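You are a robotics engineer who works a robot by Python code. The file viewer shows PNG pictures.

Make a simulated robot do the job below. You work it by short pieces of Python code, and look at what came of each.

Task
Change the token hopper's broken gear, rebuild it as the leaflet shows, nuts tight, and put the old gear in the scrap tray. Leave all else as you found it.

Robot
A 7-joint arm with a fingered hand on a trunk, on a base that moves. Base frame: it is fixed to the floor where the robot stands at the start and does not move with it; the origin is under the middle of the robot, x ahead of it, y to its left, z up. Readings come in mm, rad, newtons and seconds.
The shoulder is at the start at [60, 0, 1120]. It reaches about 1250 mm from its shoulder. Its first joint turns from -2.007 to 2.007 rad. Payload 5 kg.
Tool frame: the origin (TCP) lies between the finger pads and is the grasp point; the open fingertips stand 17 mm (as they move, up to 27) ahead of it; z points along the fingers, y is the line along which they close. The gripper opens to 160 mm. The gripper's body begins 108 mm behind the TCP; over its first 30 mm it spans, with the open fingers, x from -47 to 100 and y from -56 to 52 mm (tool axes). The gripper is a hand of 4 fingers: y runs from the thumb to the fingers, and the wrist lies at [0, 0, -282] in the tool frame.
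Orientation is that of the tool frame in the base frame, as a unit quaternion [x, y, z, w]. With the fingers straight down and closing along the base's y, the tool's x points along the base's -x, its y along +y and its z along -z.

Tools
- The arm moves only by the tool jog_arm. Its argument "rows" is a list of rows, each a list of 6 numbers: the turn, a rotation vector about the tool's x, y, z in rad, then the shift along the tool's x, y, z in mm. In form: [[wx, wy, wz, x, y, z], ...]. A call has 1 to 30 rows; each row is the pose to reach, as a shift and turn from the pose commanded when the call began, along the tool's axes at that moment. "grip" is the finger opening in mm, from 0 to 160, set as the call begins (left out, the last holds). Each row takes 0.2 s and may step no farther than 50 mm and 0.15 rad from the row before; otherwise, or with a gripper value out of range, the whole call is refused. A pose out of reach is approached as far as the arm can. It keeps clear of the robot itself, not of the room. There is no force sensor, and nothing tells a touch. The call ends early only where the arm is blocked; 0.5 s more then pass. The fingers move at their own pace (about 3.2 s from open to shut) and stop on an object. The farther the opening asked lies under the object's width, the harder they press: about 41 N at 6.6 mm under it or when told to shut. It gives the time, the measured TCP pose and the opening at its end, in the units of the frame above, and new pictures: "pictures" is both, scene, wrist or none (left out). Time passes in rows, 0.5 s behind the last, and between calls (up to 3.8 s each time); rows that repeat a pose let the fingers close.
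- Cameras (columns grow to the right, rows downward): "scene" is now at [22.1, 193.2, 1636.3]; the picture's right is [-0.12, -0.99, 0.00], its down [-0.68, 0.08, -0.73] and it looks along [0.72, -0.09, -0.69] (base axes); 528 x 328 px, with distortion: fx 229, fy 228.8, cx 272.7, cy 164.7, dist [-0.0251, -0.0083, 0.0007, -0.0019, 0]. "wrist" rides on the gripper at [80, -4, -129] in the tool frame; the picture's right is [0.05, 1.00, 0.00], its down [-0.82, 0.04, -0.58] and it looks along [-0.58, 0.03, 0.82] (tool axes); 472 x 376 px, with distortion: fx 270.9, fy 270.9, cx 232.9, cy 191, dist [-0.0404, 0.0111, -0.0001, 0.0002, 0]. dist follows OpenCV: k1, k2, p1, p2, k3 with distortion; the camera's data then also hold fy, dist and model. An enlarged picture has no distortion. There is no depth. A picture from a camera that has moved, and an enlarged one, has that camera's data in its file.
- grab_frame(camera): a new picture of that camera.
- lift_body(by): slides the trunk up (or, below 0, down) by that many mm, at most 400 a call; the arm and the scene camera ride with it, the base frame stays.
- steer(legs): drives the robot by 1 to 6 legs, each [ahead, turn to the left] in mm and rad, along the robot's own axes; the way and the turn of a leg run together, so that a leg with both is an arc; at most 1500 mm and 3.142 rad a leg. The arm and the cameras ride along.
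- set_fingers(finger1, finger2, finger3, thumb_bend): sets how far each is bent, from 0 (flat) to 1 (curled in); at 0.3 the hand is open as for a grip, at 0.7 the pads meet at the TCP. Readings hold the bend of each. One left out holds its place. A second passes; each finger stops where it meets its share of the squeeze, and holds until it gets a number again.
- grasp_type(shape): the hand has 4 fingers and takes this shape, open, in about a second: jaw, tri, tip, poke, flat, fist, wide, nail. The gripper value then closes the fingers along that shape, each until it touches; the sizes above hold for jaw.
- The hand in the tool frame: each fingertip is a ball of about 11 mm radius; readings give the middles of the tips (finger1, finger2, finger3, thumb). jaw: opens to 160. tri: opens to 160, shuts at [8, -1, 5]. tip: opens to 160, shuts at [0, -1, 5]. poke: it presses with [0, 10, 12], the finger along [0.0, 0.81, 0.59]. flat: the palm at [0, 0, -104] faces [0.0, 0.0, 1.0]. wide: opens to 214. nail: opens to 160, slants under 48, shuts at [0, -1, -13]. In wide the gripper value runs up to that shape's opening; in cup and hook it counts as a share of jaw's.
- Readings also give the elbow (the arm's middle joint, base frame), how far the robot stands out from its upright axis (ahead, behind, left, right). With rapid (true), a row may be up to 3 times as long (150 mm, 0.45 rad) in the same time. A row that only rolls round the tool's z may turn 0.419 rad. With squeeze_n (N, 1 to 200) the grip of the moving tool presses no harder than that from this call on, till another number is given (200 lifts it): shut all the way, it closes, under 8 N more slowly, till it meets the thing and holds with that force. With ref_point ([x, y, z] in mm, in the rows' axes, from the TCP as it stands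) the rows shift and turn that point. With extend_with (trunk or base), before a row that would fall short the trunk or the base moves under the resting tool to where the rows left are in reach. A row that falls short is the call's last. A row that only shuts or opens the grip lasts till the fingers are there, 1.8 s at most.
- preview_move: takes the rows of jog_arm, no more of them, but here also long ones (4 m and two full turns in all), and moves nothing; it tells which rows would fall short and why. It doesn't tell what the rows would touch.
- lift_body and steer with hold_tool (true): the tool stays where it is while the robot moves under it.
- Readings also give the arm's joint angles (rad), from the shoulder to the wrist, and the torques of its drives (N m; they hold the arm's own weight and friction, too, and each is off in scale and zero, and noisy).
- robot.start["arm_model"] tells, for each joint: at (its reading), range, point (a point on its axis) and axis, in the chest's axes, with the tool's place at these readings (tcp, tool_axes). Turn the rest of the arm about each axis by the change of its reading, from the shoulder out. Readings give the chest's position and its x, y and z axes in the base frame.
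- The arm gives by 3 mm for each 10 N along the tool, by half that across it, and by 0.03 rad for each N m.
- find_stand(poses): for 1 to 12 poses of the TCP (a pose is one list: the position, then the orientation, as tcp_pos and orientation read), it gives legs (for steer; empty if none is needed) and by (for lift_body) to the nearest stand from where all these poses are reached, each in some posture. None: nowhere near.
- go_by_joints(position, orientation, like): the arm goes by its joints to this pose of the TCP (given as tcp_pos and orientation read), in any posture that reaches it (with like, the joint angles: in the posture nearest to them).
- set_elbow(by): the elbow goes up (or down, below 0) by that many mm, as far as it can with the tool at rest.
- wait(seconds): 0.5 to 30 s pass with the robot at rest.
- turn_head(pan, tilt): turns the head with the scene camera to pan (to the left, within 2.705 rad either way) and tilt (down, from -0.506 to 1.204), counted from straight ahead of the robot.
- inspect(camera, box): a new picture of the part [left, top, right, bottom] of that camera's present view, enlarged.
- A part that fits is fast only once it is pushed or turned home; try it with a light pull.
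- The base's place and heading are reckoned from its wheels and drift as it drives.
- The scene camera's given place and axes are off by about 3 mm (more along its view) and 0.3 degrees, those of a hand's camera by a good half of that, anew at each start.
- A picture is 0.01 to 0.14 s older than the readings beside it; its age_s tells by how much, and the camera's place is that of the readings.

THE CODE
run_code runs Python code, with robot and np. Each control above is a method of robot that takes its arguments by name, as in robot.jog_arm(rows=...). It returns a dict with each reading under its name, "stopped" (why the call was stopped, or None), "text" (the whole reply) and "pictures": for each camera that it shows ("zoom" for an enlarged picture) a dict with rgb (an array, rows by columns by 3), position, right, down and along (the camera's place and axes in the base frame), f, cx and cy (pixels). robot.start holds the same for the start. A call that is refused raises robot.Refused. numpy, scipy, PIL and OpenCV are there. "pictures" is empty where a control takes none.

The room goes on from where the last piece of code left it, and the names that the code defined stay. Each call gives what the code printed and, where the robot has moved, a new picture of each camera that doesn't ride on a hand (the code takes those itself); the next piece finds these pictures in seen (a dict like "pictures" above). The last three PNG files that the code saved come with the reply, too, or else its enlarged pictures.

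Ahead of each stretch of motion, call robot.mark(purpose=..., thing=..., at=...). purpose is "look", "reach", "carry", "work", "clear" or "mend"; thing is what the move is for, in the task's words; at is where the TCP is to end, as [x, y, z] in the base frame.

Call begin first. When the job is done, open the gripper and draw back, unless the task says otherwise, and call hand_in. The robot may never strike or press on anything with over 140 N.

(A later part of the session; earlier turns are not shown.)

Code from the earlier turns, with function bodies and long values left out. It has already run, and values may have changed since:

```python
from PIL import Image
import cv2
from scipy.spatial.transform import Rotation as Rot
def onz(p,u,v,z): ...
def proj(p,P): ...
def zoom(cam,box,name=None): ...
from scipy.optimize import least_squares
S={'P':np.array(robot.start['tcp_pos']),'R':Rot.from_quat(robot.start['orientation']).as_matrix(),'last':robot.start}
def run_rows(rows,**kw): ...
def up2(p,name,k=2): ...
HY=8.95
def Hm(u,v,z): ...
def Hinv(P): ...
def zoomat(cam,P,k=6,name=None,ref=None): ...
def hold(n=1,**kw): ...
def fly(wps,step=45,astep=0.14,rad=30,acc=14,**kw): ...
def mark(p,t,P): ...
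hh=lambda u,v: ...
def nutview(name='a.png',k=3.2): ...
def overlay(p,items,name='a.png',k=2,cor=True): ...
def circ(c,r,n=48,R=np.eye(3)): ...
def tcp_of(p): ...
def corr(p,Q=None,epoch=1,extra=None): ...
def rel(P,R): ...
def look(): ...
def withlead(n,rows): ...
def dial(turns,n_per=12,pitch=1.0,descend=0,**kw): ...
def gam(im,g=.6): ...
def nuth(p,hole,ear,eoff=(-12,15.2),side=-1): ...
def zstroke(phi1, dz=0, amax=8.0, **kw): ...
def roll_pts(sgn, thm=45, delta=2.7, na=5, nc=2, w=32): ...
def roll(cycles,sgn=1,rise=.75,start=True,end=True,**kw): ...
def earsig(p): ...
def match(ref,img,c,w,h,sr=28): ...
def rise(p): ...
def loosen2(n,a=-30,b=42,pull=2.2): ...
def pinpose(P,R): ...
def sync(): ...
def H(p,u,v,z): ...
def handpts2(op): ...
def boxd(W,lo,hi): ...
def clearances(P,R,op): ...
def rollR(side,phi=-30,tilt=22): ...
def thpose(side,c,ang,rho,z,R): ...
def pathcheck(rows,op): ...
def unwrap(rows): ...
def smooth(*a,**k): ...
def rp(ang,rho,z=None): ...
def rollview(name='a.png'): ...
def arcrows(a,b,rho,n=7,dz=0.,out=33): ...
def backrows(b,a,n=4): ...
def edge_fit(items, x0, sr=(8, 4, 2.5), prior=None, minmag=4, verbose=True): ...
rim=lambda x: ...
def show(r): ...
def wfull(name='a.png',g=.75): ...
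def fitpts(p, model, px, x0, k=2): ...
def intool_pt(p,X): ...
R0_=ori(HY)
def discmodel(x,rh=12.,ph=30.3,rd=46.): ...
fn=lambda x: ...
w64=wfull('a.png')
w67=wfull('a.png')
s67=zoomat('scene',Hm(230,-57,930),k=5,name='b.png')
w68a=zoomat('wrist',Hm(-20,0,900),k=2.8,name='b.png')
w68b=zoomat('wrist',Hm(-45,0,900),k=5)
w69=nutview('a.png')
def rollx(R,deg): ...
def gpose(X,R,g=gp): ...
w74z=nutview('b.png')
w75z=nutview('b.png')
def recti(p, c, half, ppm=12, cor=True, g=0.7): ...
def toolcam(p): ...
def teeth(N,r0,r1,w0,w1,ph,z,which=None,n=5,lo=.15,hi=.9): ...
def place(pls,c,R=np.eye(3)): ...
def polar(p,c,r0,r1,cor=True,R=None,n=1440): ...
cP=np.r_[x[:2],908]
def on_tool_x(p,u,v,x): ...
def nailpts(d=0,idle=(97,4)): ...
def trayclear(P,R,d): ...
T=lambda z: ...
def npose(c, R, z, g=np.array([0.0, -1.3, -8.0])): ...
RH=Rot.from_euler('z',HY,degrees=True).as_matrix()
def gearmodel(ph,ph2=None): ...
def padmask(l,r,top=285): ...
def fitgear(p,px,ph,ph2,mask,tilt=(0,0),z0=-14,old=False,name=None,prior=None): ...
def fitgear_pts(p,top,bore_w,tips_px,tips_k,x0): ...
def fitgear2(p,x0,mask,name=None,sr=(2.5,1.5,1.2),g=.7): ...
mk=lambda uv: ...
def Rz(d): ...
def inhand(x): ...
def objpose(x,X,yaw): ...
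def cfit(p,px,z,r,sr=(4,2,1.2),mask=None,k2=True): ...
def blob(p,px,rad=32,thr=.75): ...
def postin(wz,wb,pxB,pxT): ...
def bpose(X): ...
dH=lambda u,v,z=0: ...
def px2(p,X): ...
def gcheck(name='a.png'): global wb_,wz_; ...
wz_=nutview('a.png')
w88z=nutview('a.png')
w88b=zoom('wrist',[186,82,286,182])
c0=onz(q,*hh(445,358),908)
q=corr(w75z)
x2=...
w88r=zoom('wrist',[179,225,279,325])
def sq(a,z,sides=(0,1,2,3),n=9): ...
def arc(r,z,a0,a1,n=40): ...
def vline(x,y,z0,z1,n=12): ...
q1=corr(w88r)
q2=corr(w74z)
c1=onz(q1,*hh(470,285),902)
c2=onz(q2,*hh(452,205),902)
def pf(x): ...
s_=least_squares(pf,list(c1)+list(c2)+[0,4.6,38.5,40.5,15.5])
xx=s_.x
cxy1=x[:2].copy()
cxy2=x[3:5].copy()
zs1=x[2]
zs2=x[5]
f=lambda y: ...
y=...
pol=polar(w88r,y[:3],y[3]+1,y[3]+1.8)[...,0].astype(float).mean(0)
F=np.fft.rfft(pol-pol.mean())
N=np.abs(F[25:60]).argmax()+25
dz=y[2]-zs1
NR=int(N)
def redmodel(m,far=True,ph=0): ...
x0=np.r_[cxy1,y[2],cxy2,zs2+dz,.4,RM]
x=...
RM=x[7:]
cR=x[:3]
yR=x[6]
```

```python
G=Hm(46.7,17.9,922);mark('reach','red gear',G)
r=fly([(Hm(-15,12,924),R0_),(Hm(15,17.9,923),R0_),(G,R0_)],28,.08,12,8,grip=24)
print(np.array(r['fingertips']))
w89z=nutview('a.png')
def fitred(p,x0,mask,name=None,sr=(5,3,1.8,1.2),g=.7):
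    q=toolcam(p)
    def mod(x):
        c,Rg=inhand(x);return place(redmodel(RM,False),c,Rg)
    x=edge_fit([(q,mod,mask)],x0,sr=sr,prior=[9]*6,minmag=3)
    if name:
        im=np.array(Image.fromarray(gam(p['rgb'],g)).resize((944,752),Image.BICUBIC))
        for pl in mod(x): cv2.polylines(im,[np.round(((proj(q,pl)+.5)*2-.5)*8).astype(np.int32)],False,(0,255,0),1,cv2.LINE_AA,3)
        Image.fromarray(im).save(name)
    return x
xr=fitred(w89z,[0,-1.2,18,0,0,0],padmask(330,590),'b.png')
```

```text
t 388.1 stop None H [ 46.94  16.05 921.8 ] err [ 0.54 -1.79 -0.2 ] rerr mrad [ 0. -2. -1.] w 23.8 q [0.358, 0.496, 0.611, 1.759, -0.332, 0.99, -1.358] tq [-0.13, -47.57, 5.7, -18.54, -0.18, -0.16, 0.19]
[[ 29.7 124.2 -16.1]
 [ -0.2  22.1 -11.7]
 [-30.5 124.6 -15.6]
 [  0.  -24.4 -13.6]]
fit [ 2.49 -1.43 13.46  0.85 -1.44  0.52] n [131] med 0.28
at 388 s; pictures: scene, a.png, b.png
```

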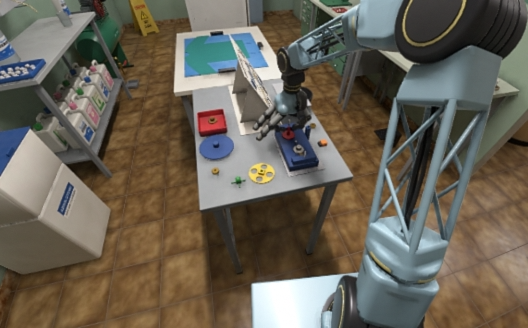

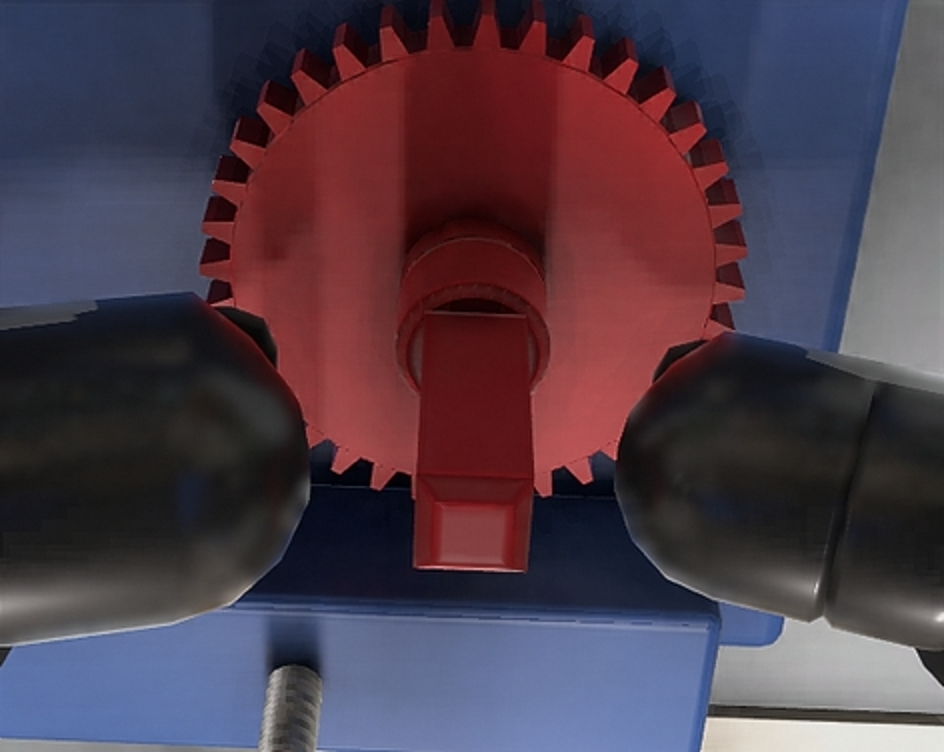

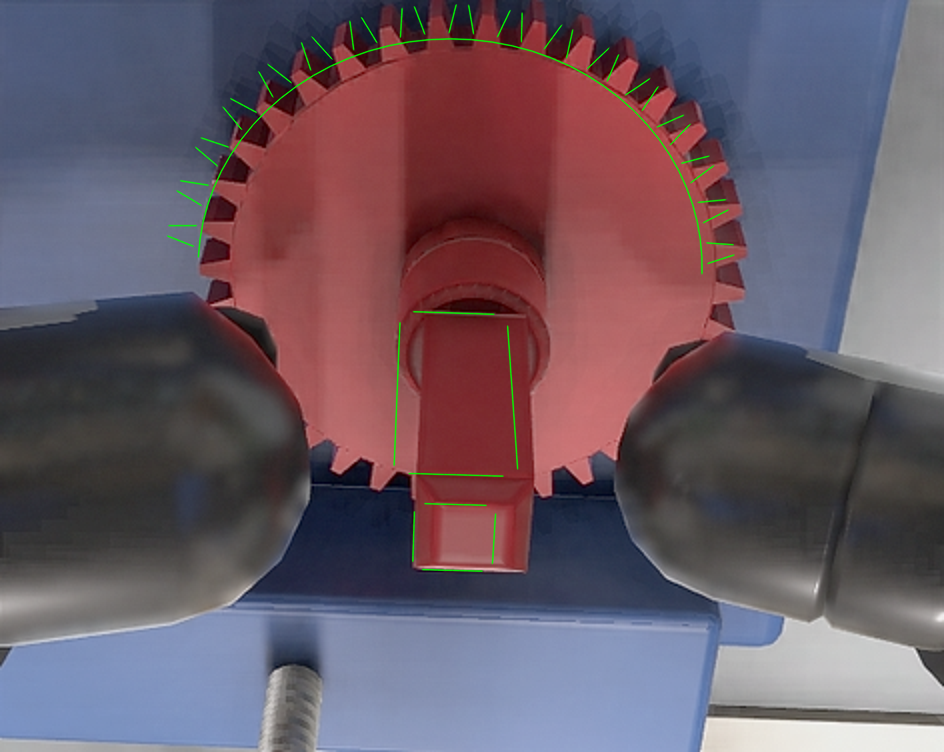

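```python
xr=fitred(w89z,[0,.9,18,0,0,0],padmask(330,590),'b.png')
P=S['P']+R0_@np.array([np.clip(xr[0],-1,1)*.7,1.3,0])
r=run_rows([rel(P,R0_)]);r=hold(1,grip=0,squeeze_n=20)
print(np.array(r['fingertips']))
w90z=nutview('a.png')
```

```text
fit [ 0.48  0.74 18.06 -0.05  0.1   0.19] n [277] med 0.2
t 388.5 stop None H [ 46.89  17.58 922.  ] err [ 0.79 -1.52  0.  ] rerr mrad [ 0. -2. -1.] w 23.8 q [0.358, 0.494, 0.611, 1.763, -0.332, 0.988, -1.354] tq [-0.33, -46.65, 5.2, -19.34, -0.13, -0.14, 0.4]
t 390.2 stop None H [ 46.87  17.48 921.8 ] err [ 0.79 -1.62 -0.2 ] rerr mrad [ 0. -2. -1.] w 3.0 q [0.358, 0.494, 0.611, 1.763, -0.333, 0.988, -1.356] tq [-2.36, -45.71, 5.75, -19.69, -0.16, -0.08, 0.3]
[[ 29.6 112.5  -5.3]
 [  0.4  10.6 -12.1]
 [-29.7 111.9  -4.2]
 [  0.1 -16.2 -14.7]]
at 390 s; pictures: scene, b.png, a.png
```

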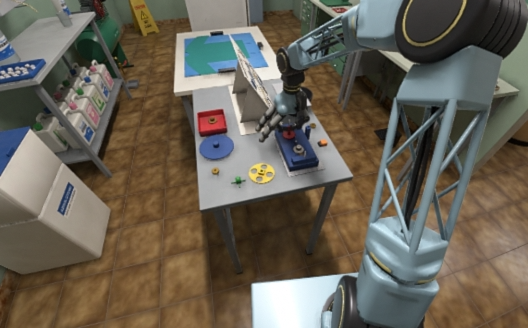

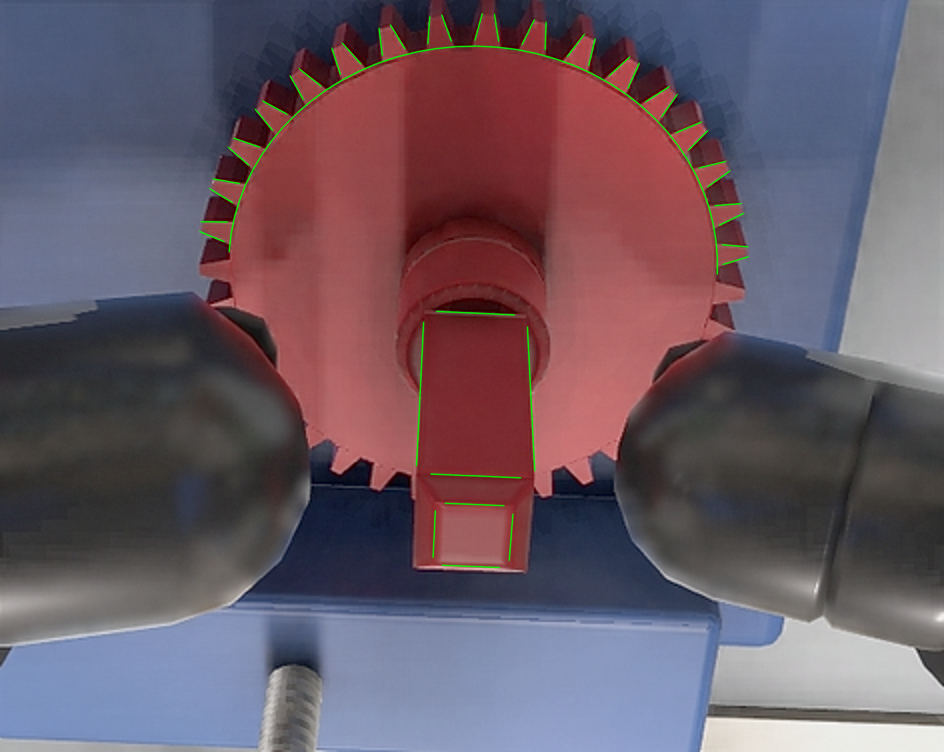

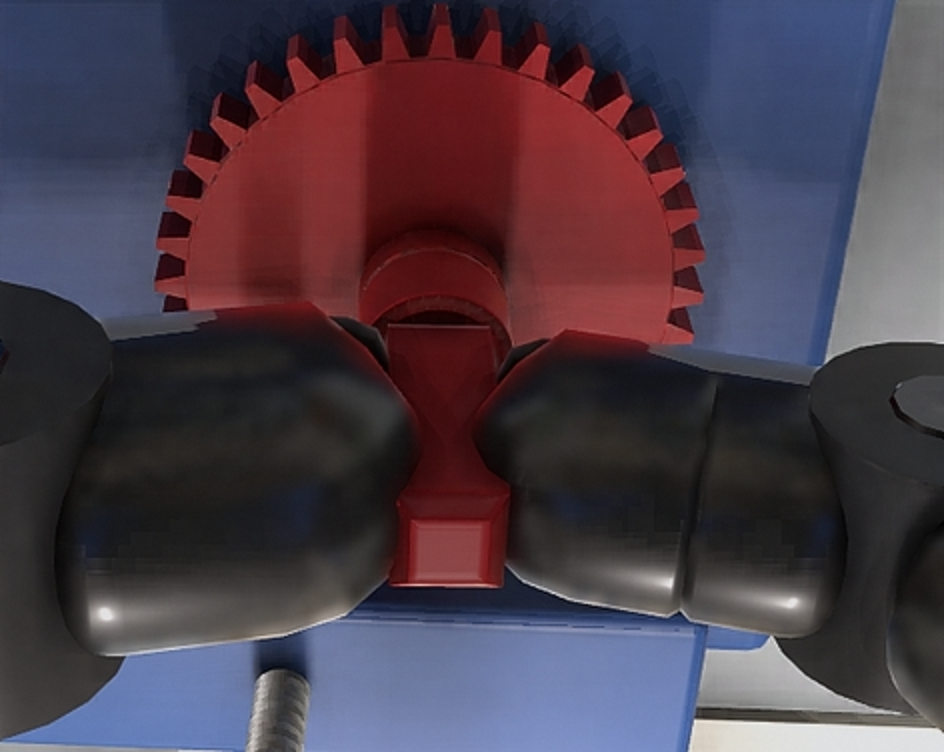

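```python
mkr=lambda uv:(uv[:,1]*2<298)|((uv[:,0]*2>402)&(uv[:,0]*2<492)&((uv[:,1]*2<335)|(uv[:,1]*2>485)))
xr=fitred(w90z,[-.5,-3.3,18,2.5,0,0],mkr,'b.png')
RED2=(S['P'].copy(),S['R'].copy())
PC=Hm(-1.4,1.2,904)
A=objpose(xr,PC+[0,0,28],4);mark('carry','red gear',objpose(xr,PC,4)[0])
r=fly([(S['P']+[0,0,31],S['R']),(A[0]+[0,0,3],A[1]),A],22,.08,14,7)
print(np.array(r['fingertips']))
w91z=nutview(None);xr2=fitred(w91z,xr,mkr,'a.png');w91b=zoom('wrist',[176,35,296,130]);up2(w91b,'c.png')
s91=zoomat('scene',Hm(-10,0,905),6,'b.png')
```

```text
fit [-0.02 -3.1  16.56  3.    0.38  0.1 ] n [250] med 0.2
t 391.8 stop None H [ -1.41   3.33 949.2 ] err [ 0.28 -0.04  0.5 ] rerr mrad [-2. -4.  3.] w 2.9 q [0.457, 0.38, 0.632, 1.862, -0.209, 0.972, -1.552] tq [-1.6, -41.02, 5.46, -20.75, -0.16, -0.29, 0.42]
[[ 30.4  95.7   4.3]
 [  0.4  10.6 -12.1]
 [-30.   95.6   4.3]
 [  0.1 -16.2 -14.7]]
fit [-0.09 -3.11 17.14  3.13  0.7   0.16] n [250] med 0.21
at 392 s; pictures: scene, a.png, c.png, b.png
```

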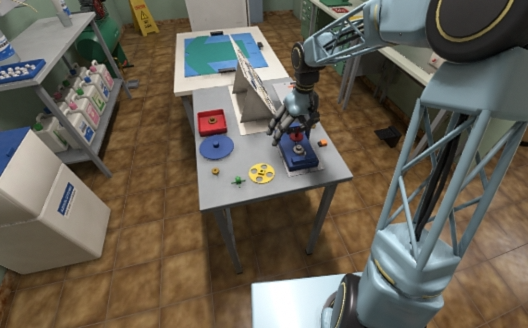

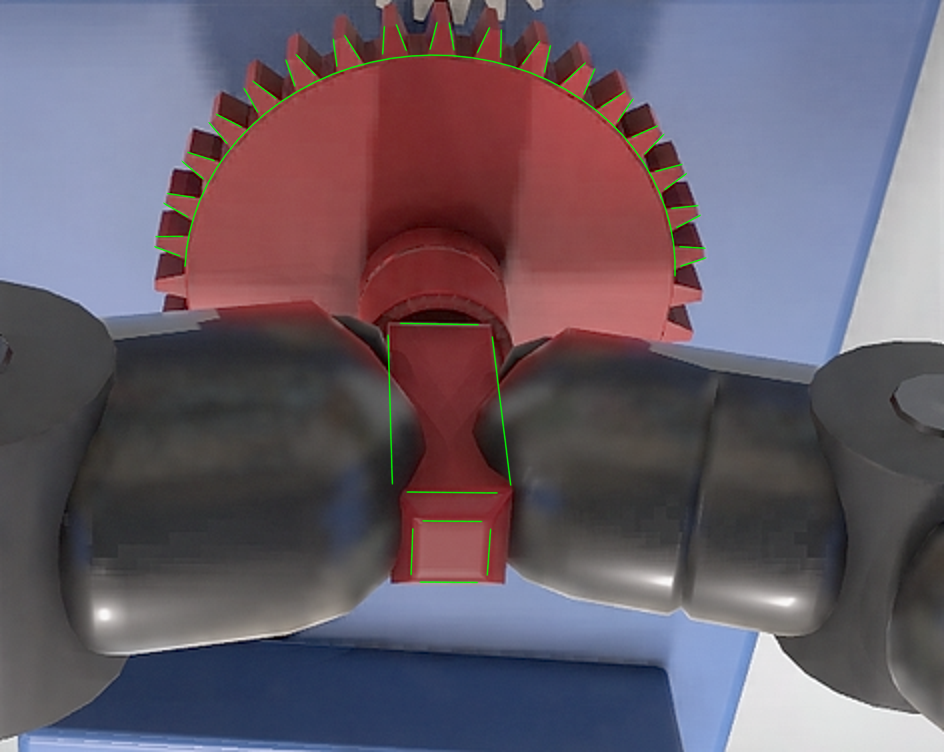

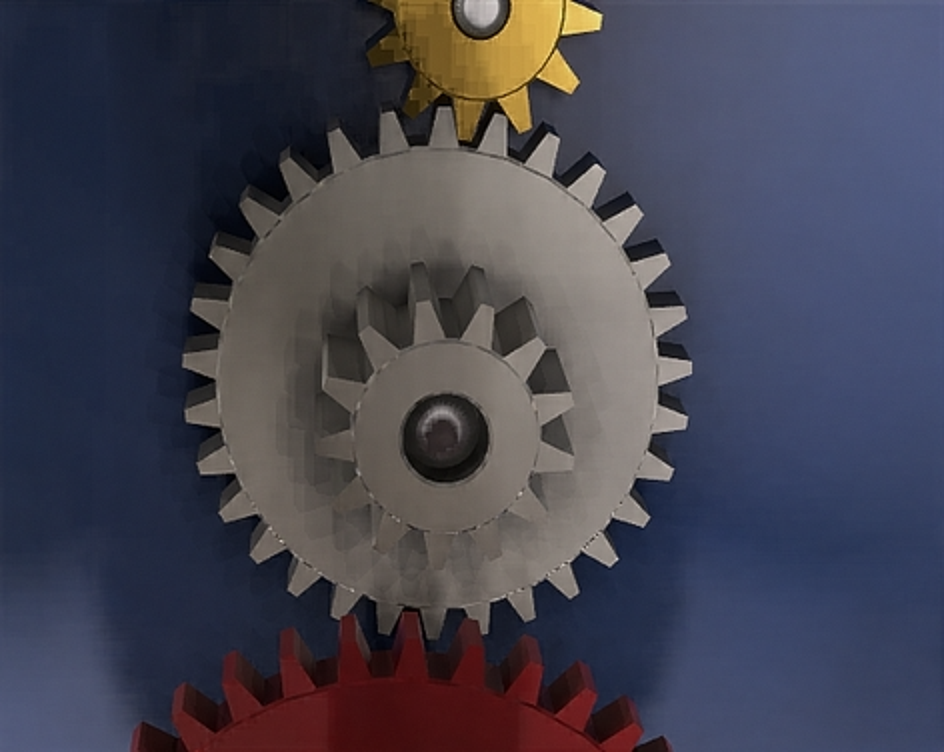

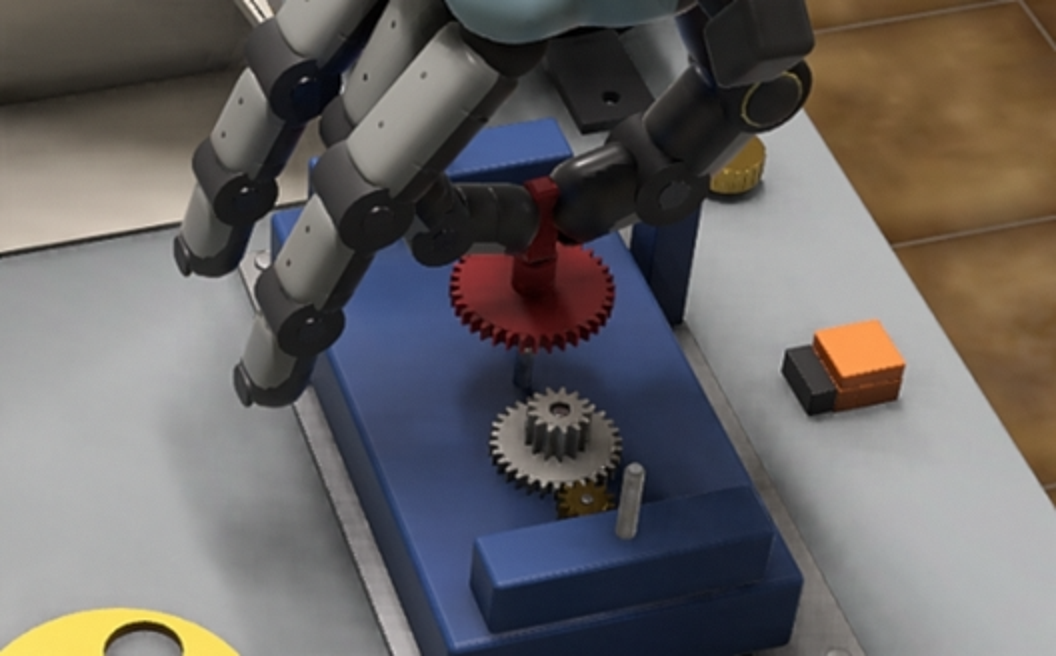

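```python
def gear_axis(p,px,ph,old=False,z0=908,mask=None):
    q=corr(p);c0=onz(q,*hh(*px),z0)
    def mod(x):
        pl=gearmodel(x[3],x[3]-(0 if old else 2.77));pl=pl[:29]+pl[29+22:29+38] if old else pl
        return place(pl,x[:3],RH)
    return edge_fit([(q,mod,mask)],list(c0)+[ph],sr=(4,3,2,1.3))
up2(w68b,'a.png');up2(w68a,'b.png')
print('post base',Hinv(onz(corr(w75z),*hh(453,452),887.5))+[2.83,0,0])
x=gear_axis(w91b,(445,437),5.5);print(Hinv(x[:3]))
w91c=zoom('wrist',[196,15,276,79]);print('brass',Hinv(cfit(w91c,px2(w91c,Hm(-63,-.4,895)),895,6.45,sr=(10,5,2,1.2))[0]))
Pt,Rt=tcp_of(w91z);c,Rg=inhand(xr2);rb=c+Rg@[0,0,-16];print('hub bottom',Hinv(Pt+Rt@rb),'shaft top',Hinv(Pt+Rt@(c+Rg@[0,0,40.8])))
```

```text
post base [ -0.8   -0.38 887.5 ]
fit [487.12  34.93 907.84   5.53] n [542] med 0.2
[-33.95  -1.05 907.84]
brass [-62.03  -1.12 895.  ]
hub bottom [ -0.36  -1.8  914.71] shaft top [ -0.31  -1.3  971.51]
at 392 s; pictures: a.png, b.png
```

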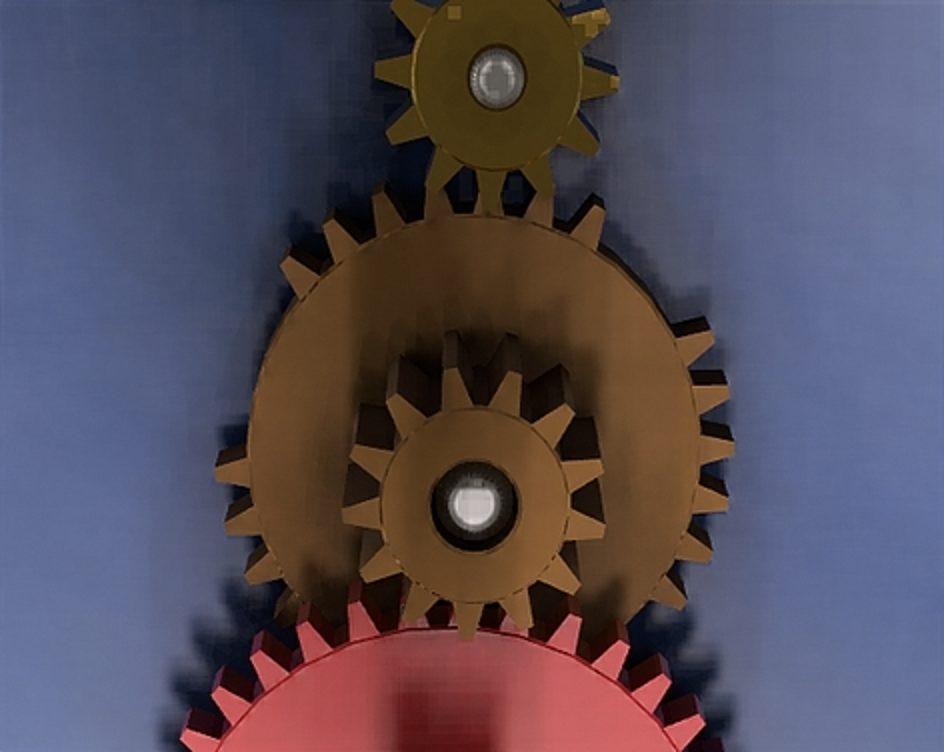

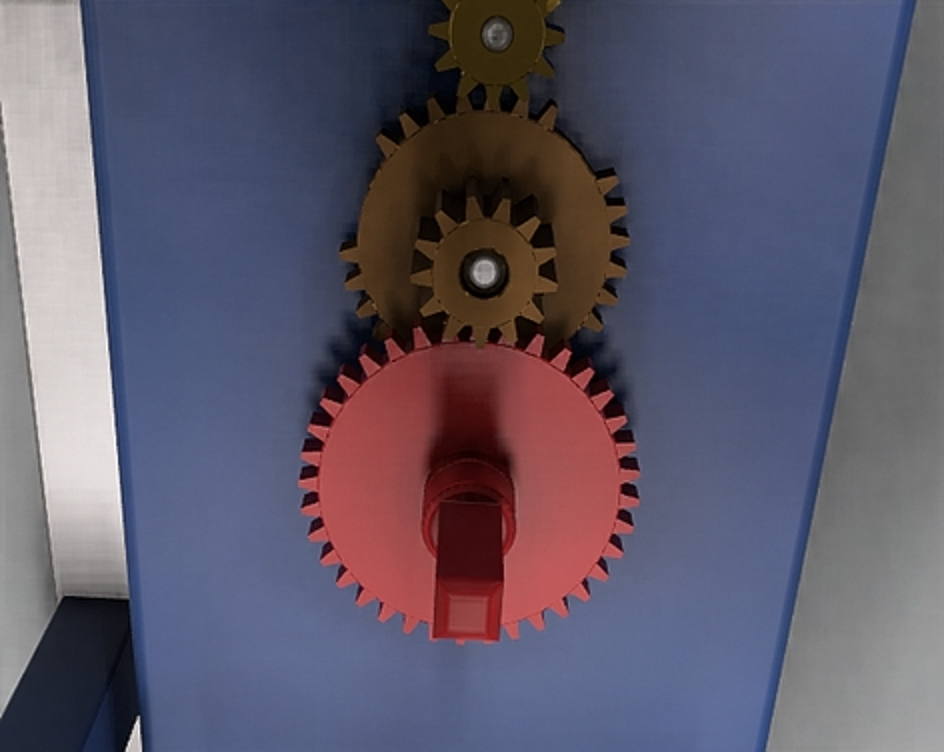

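```python
xg=gear_axis(w68a,(484,273),0,old=True);print('old',Hinv(xg[:3]))
q=corr(w68a);c0=onz(q,*hh(469,478),904)
xq=edge_fit([(q,lambda x:place(redmodel(RM),x[:3],Rz(HY+x[3])),None)],list(c0)+[0],sr=(4,3,2,1.2));print('red',Hinv(xq[:3]))
overlay(w68a,[(p_,(0,255,0)) for p_ in place(redmodel(RM),xq[:3],Rz(HY+xq[3]))],'a.png')
xg2=gear_axis(w68b,(475,505),0,old=True);print('old b',Hinv(xg2[:3]),'brass',Hinv(cfit(w68a,(497,33),895,6.45)[0]))
print('diff',Hinv(xq[:3])-Hinv(xg[:3]),Hinv(xq[:3])-Hinv(xg2[:3]))
```

```text
fit [485.46  36.38 908.08  -0.2 ] n [312] med 0.21
old [-35.35   0.66 908.08]
fit [516.76  41.18 903.53  -0.19] n [249] med 0.33
red [ -3.69   0.24 903.53]
fit [485.58  36.47 907.73  -0.16] n [318] med 0.27
old b [-35.22   0.72 907.73] brass [-63.22   0.72 895.  ]
diff [31.67 -0.41 -4.55] [31.53 -0.48 -4.2 ]
at 392 s; pictures: a.png
```

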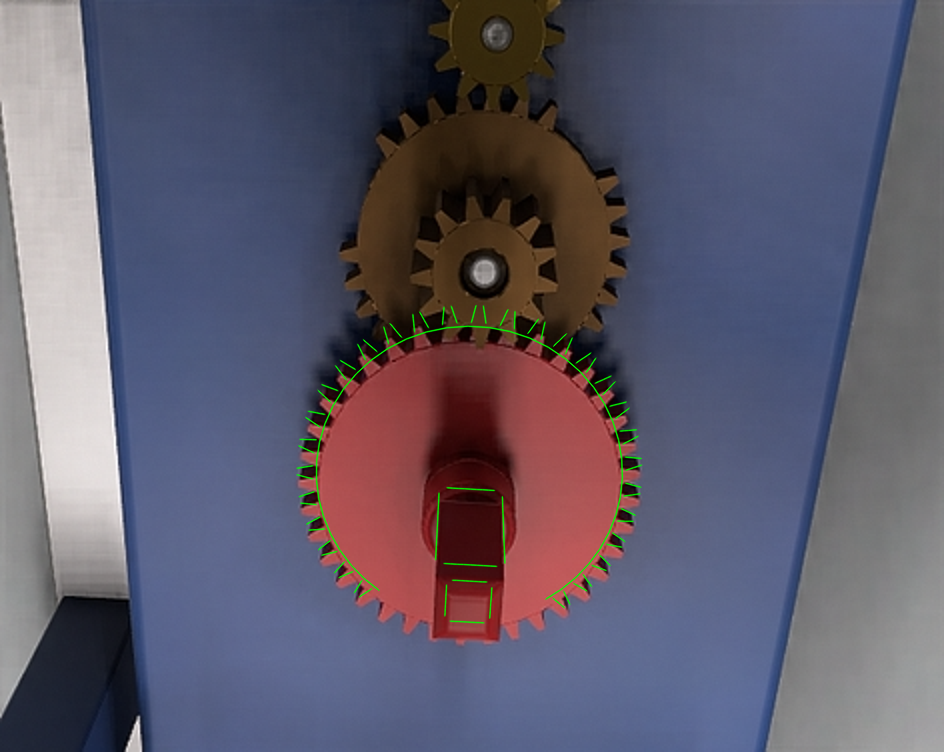

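```python
c0=onz(q,*hh(469,493),904)
xq=edge_fit([(q,lambda x:place(redmodel(RM),x[:3],Rz(HY+x[3])),None)],list(c0)+[0],sr=(2.5,2,1.2));print('red',Hinv(xq[:3]))
overlay(w68a,[(p_,(0,255,0)) for p_ in place(redmodel(RM),xq[:3],Rz(HY+xq[3]))],'a.png')
print('diff',Hinv(xq[:3])-Hinv(xg[:3]),Hinv(xq[:3])-Hinv(xg2[:3]))
```

```text
fit [518.39  41.56 904.26  -0.23] n [372] med 0.19
red [ -2.02   0.34 904.26]
diff [33.34 -0.31 -3.82] [33.2  -0.38 -3.47]
at 392 s; pictures: a.png
```

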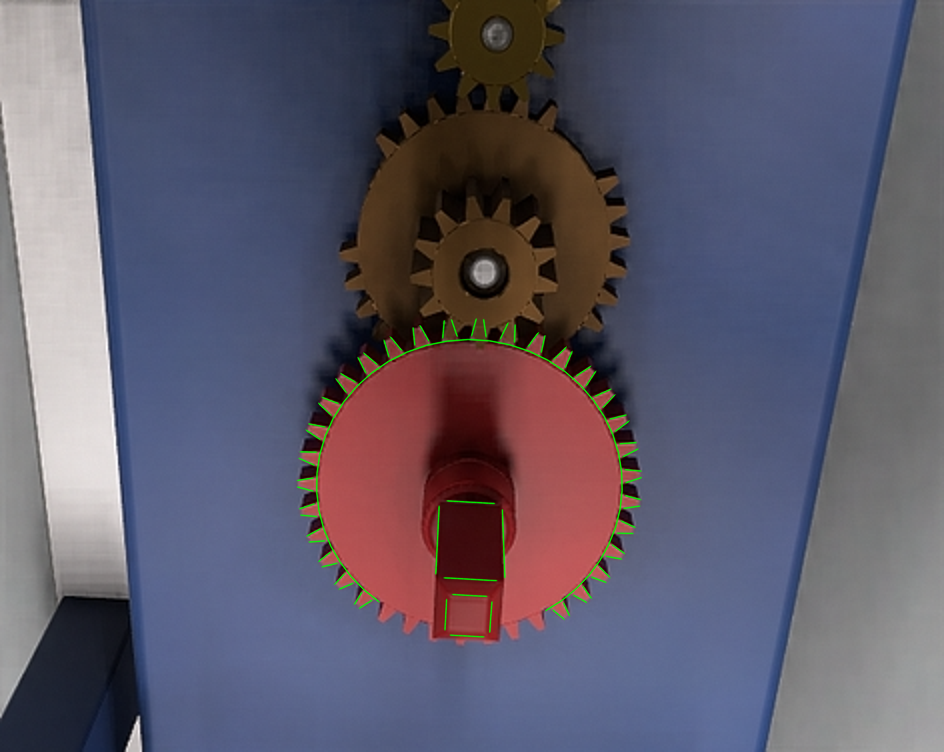

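```python
RR2=objpose(xr2,PC,4)[1]
def rpose(X): return np.array(X)-RR2@rb,RR2
botc=S['P']+S['R']@rb+dH(-.2,.3)
r=run_rows([rel(*rpose(botc-[0,0,z])) for z in (2.5,5.5,7.5)])
def rcheck(x0,name='a.png'):
    global wz_,wb_
    wz_=nutview(None);x=fitred(wz_,x0,mkr,name,sr=(3,1.8,1.2));wb_=zoom('wrist',[176,35,296,130])
    g=Hinv(gear_axis(wb_,px2(wb_,Hm(-34.3,-.8,908)),5.5)[:3])
    wc=zoom('wrist',[196,15,276,79]);b=Hinv(cfit(wc,px2(wc,Hm(g[0]-28,g[1],895)),895,6.45,sr=(8,4,2,1.2))[0])
    pp=np.array([(g[0]+33.3+b[0]+61.2)/2,(g[1]+b[1])/2-.15,g[2]-2])
    c,Rg=inhand(x);Pt,Rt=tcp_of(wz_)
    print('white',g,'brass',b,'bottom-post',Hinv(Pt+Rt@(c+Rg@[0,0,-16]))-pp,'top-post',Hinv(Pt+Rt@(c+Rg@[0,0,40.8]))-pp);return x
xr3=rcheck(xr2)
```

```text
t 392.8 stop None H [ -1.72   2.67 943.  ] err [ 0.49 -0.89  1.8 ] rerr mrad [-8.  3.  4.] w 2.9 q [0.456, 0.387, 0.628, 1.871, -0.215, 0.96, -1.548] tq [0.38, -40.4, 5.03, -17.82, -0.17, -0.2, 0.28]
fit [-0.07 -3.13 17.04  3.17  0.71  0.12] n [251] med 0.19
fit [486.1   34.48 908.79   5.62] n [529] med 0.21
white [-35.04  -1.32 908.79] brass [-62.89  -1.5  895.  ] bottom-post [-0.9  -0.71  1.62] top-post [-0.72 -0.14 58.43]
at 393 s; pictures: scene, a.png
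```

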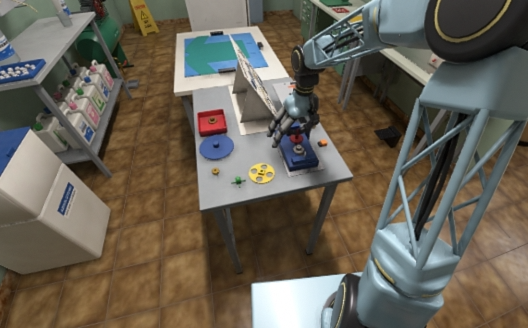

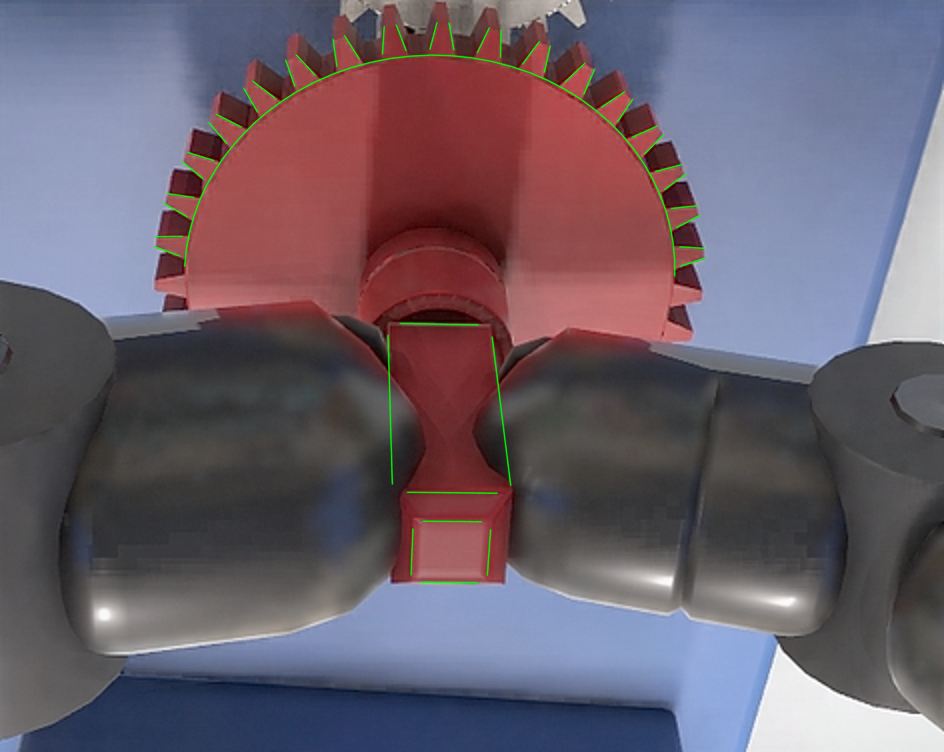

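```python
botc=S['P']+S['R']@rb+dH(.5,.5,-1.0)
r=run_rows([rel(*rpose(botc))])
xr3=rcheck(xr3)
```

```text
t 393.5 stop None H [ -0.87   3.54 940.9 ] err [ 0.78 -0.46  0.7 ] rerr mrad [ 2. -0.  4.] w 2.9 q [0.459, 0.389, 0.632, 1.873, -0.208, 0.955, -1.553] tq [-1.84, -39.88, 5.64, -18.57, -0.11, -0.31, 0.29]
fit [-0.13 -3.13 17.1   3.15  0.73  0.12] n [250] med 0.22
fit [486.97  35.57 909.41   5.53] n [520] med 0.29
white [-34.    -0.39 909.41] brass [-61.95  -0.6  895.  ] bottom-post [-0.4   0.72  0.47] top-post [-0.33  0.7  57.28]
at 393 s; pictures: scene, a.png
```

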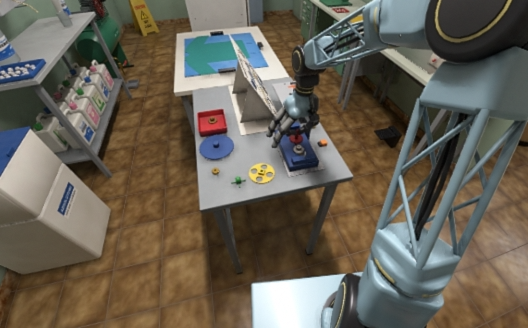

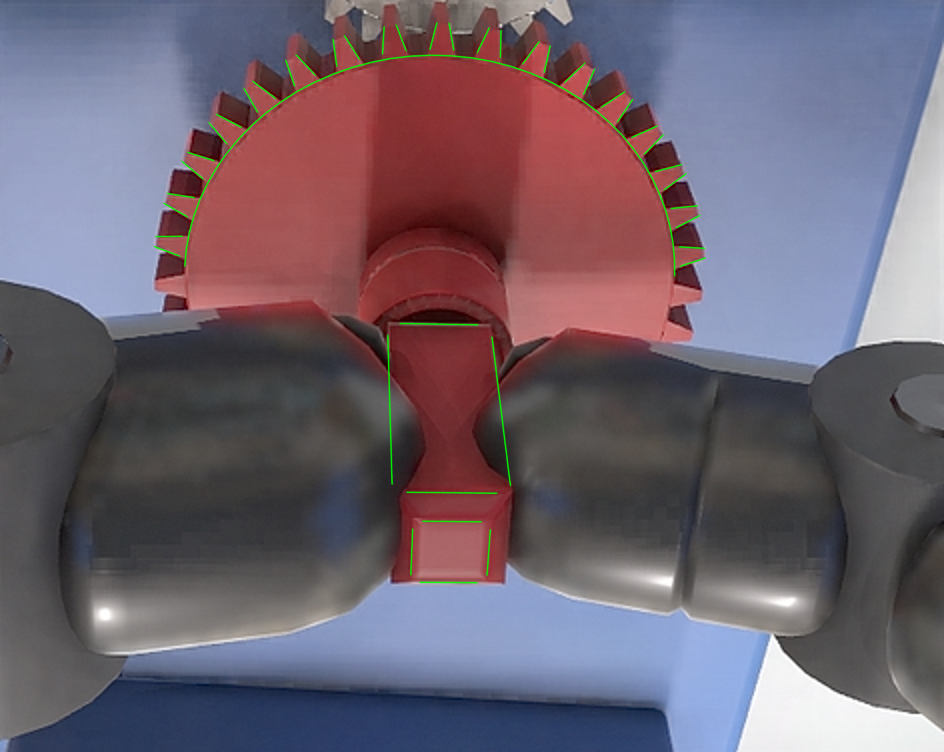

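```python
botc=S['P']+S['R']@rb+dH(.15,0,0)
r=run_rows([rel(*rpose(botc-[0,0,z])) for z in (1.5,4,7)])
xr4=rcheck(xr3)
```

```text
t 394.4 stop None H [  0.49   3.21 932.8 ] err [ 2.03 -0.59 -0.4 ] rerr mrad [ 2. -0.  4.] w 2.9 q [0.456, 0.398, 0.627, 1.878, -0.215, 0.941, -1.548] tq [-1.3, -41.48, 4.38, -18.39, 0.05, -0.08, 0.06]
fit [ 0.14 -3.36 16.96  3.61  0.88  0.07] n [255] med 0.19
fit [485.81  35.71 908.96   5.65] n [508] med 0.29
white [-35.12  -0.06 908.96] brass [-63.01  -0.25 895.  ] bottom-post [-0.17  0.24 -6.43] top-post [-0.06  0.62 50.37]
at 394 s; pictures: scene, a.png
```

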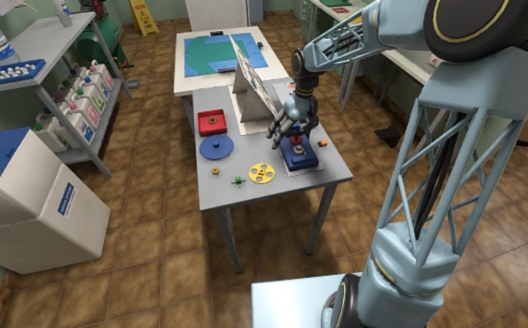

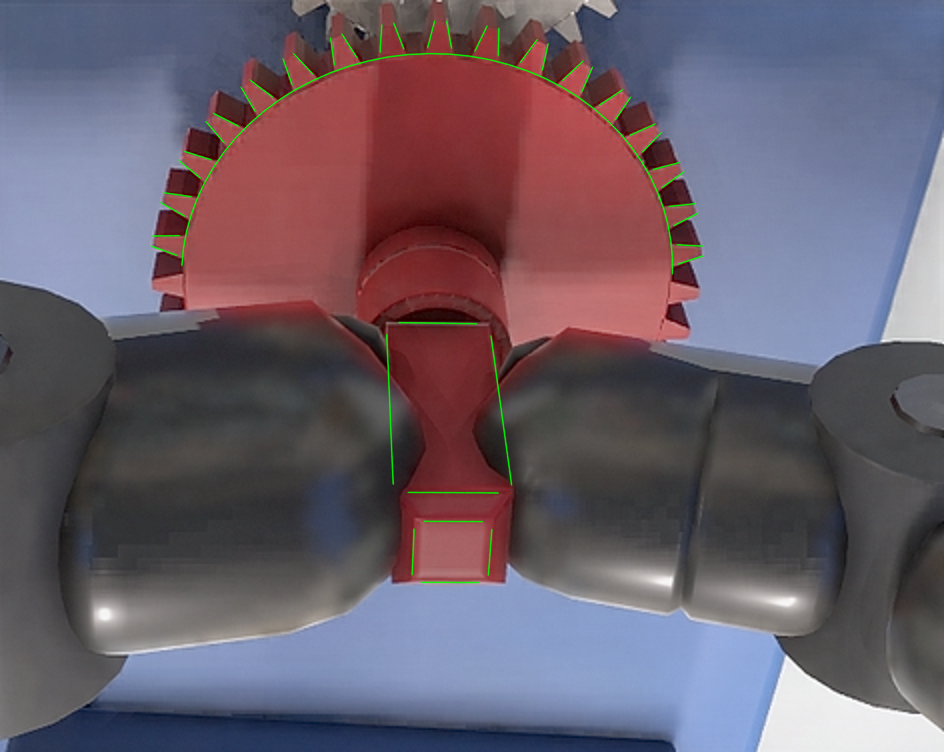

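```python
botc=S['P']+S['R']@rb+dH(0,-.1,0)
r=run_rows([rel(*rpose(botc-[0,0,z])) for z in (2.5,6,9.5,12,13.2)])
wz_=nutview(None);xr5=fitred(wz_,xr4,mkr,'a.png',sr=(3,1.8,1.2))
w92b=zoom('wrist',[176,55,296,150]);up2(w92b,'b.png')
```

```text
t 395.7 stop None H [ -0.71   2.7  919.9 ] err [ 0.91 -1.19 -0.1 ] rerr mrad [ 2. -0.  2.] w 3.0 q [0.449, 0.414, 0.62, 1.888, -0.225, 0.916, -1.541] tq [-2.04, -39.95, 3.65, -16.61, -0.26, -0.11, 0.36]
fit [ 0.22 -3.03 16.81  3.14  1.02  0.1 ] n [232] med 0.22
at 396 s; pictures: scene, a.png, b.png
```

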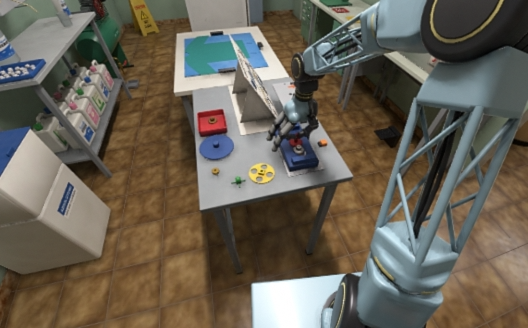

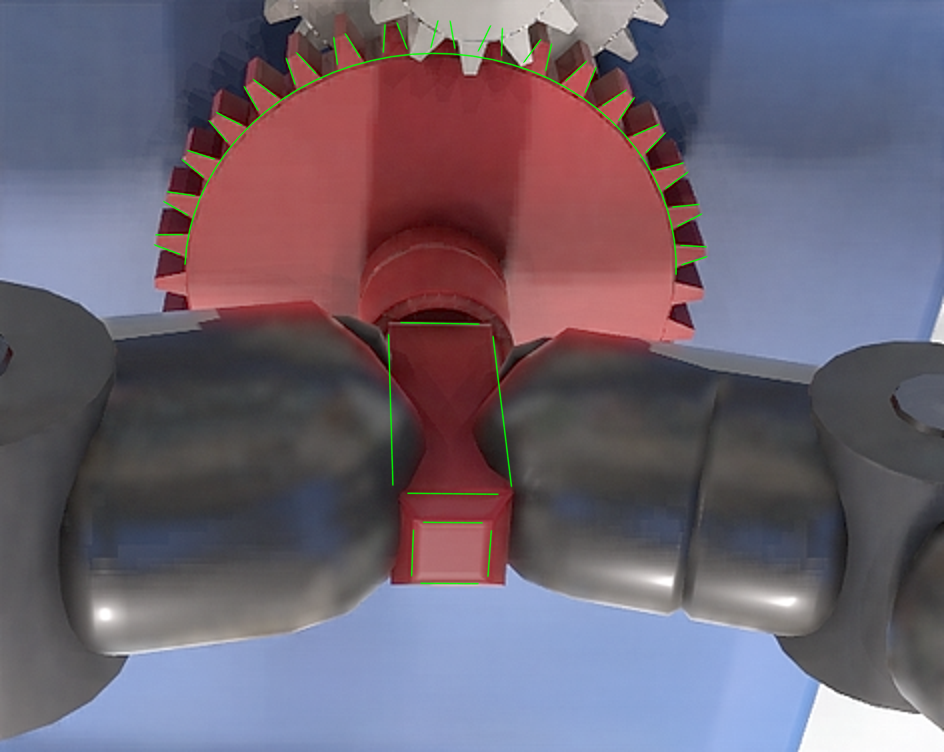

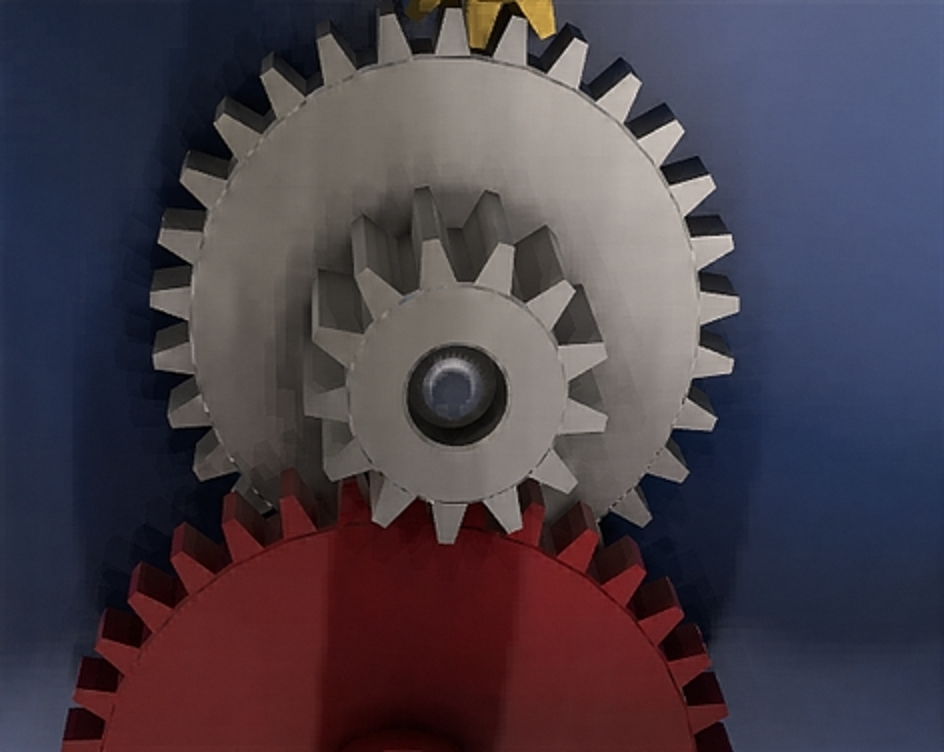

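```python
P=S['P'].copy();mark('clear','red gear',P+[0,0,50])
r=run_rows([rel(P+[0,0,z],S['R']) for z in (0,.3,.8,1.5,8,20,36,50)],grip=28)
w93=zoom('wrist',[150,45,310,172]);up2(w93,'a.png')
q=corr(w93);xg=gear_axis(w93,px2(w93,Hm(-34.5,-.5,908.5)),5.5)
xq=edge_fit([(q,lambda x:place(redmodel(RM),x[:3],Rz(HY+x[3])@Rot.from_rotvec(np.radians([x[4],x[5],0])).as_matrix()),None)],list(xg[:3]+dH(33.3,0,-3.7))+[4,0,0],sr=(4,2.5,2,1.2));print('red-white',Hinv(xq[:3])-Hinv(xg[:3]))
overlay(w93,[(p_,(0,255,0)) for p_ in place(redmodel(RM),xq[:3],Rz(HY+xq[3]))],'a.png')
for n in ['DECKPARK','DECKGRIP','DISCPARK','DISCGRIP','AGPARK','AGGRIP','SENPARK','SENGRIP','BOWL1','BOWL0','LIDPOSE']:
    v=globals()[n];print(n,Hinv(v[0]),np.round(Rot.from_matrix(v[1]@R0_.T).as_rotvec(degrees=True),1))
up2(w67,'b.png');up2(s67,'c.png')
```

```text
t 398.8 stop None H [ -0.59   4.   970.3 ] err [0.81 0.11 0.3 ] rerr mrad [ 2. -0.  4.] w 28.4 q [0.469, 0.358, 0.641, 1.841, -0.182, 1.011, -1.573] tq [-1.74, -39.89, 4.21, -20.2, -0.24, -0.22, 0.35]
fit [485.41  35.95 908.73   5.6 ] n [480] med 0.2
fit [518.36  41.43 904.16   4.04   0.18   0.16] n [383] med 0.19
red-white [33.4  -0.02 -4.57]
DECKPARK [262.5 -57.  943.8] [0. 0. 0.]
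DECKGRIP [  1.   0. 915.] [ 0. -0.  0.]
DISCPARK [-80.  157.  854.3] [  4.   -0.4 -30. ]
DISCGRIP [ -0.   -0.1 920.4] [-0.  0.  0.]
AGPARK [-99.29 245.71 869.  ] [  0.  -0. -45.]
AGGRIP [  0.21   1.2  950.  ] [  0.  -0. -45.]
SENPARK [   6.  -126.   869.6] [ -0.   0. -90.]
SENGRIP [ 56.4 -69.9 934.3] [ -0.   0. -90.]
BOWL1 [262.11 -95.98 928.5 ] [ -0.  -0. 180.]
BOWL0 [  0.13   0.07 997.  ] [ -0.  -0. 180.]
Traceback (most recent call last):
  File "code167", line 8, in <module>
    v=globals()[n];print(n,Hinv(v[0]),np.round(Rot.from_matrix(v[1]@R0_.T).as_rotvec(degrees=True),1))
                                                               ~~~~^~~~~~
ValueError: matmul: Input operand 0 does not have enough dimensions (has 0, gufunc core with signature (n?,k),(k,m?)->(n?,m?) requires 1)
at 399 s; pictures: scene, a.png
```

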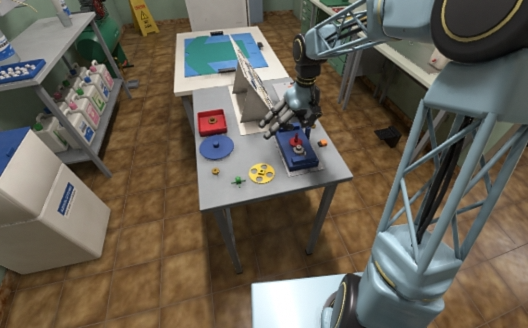

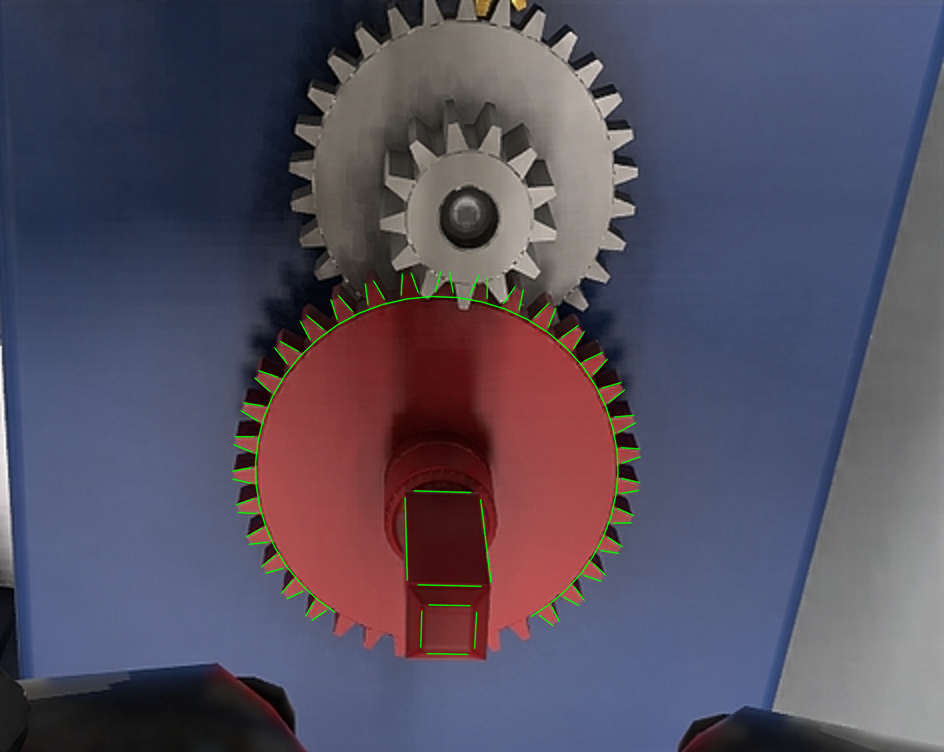

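```python
SHAFT=xq.copy()
up2(w67,'a.png');up2(s67,'b.png');up2(w64,'c.png')
```

```text
at 399 s; pictures: a.png, b.png, c.png
```

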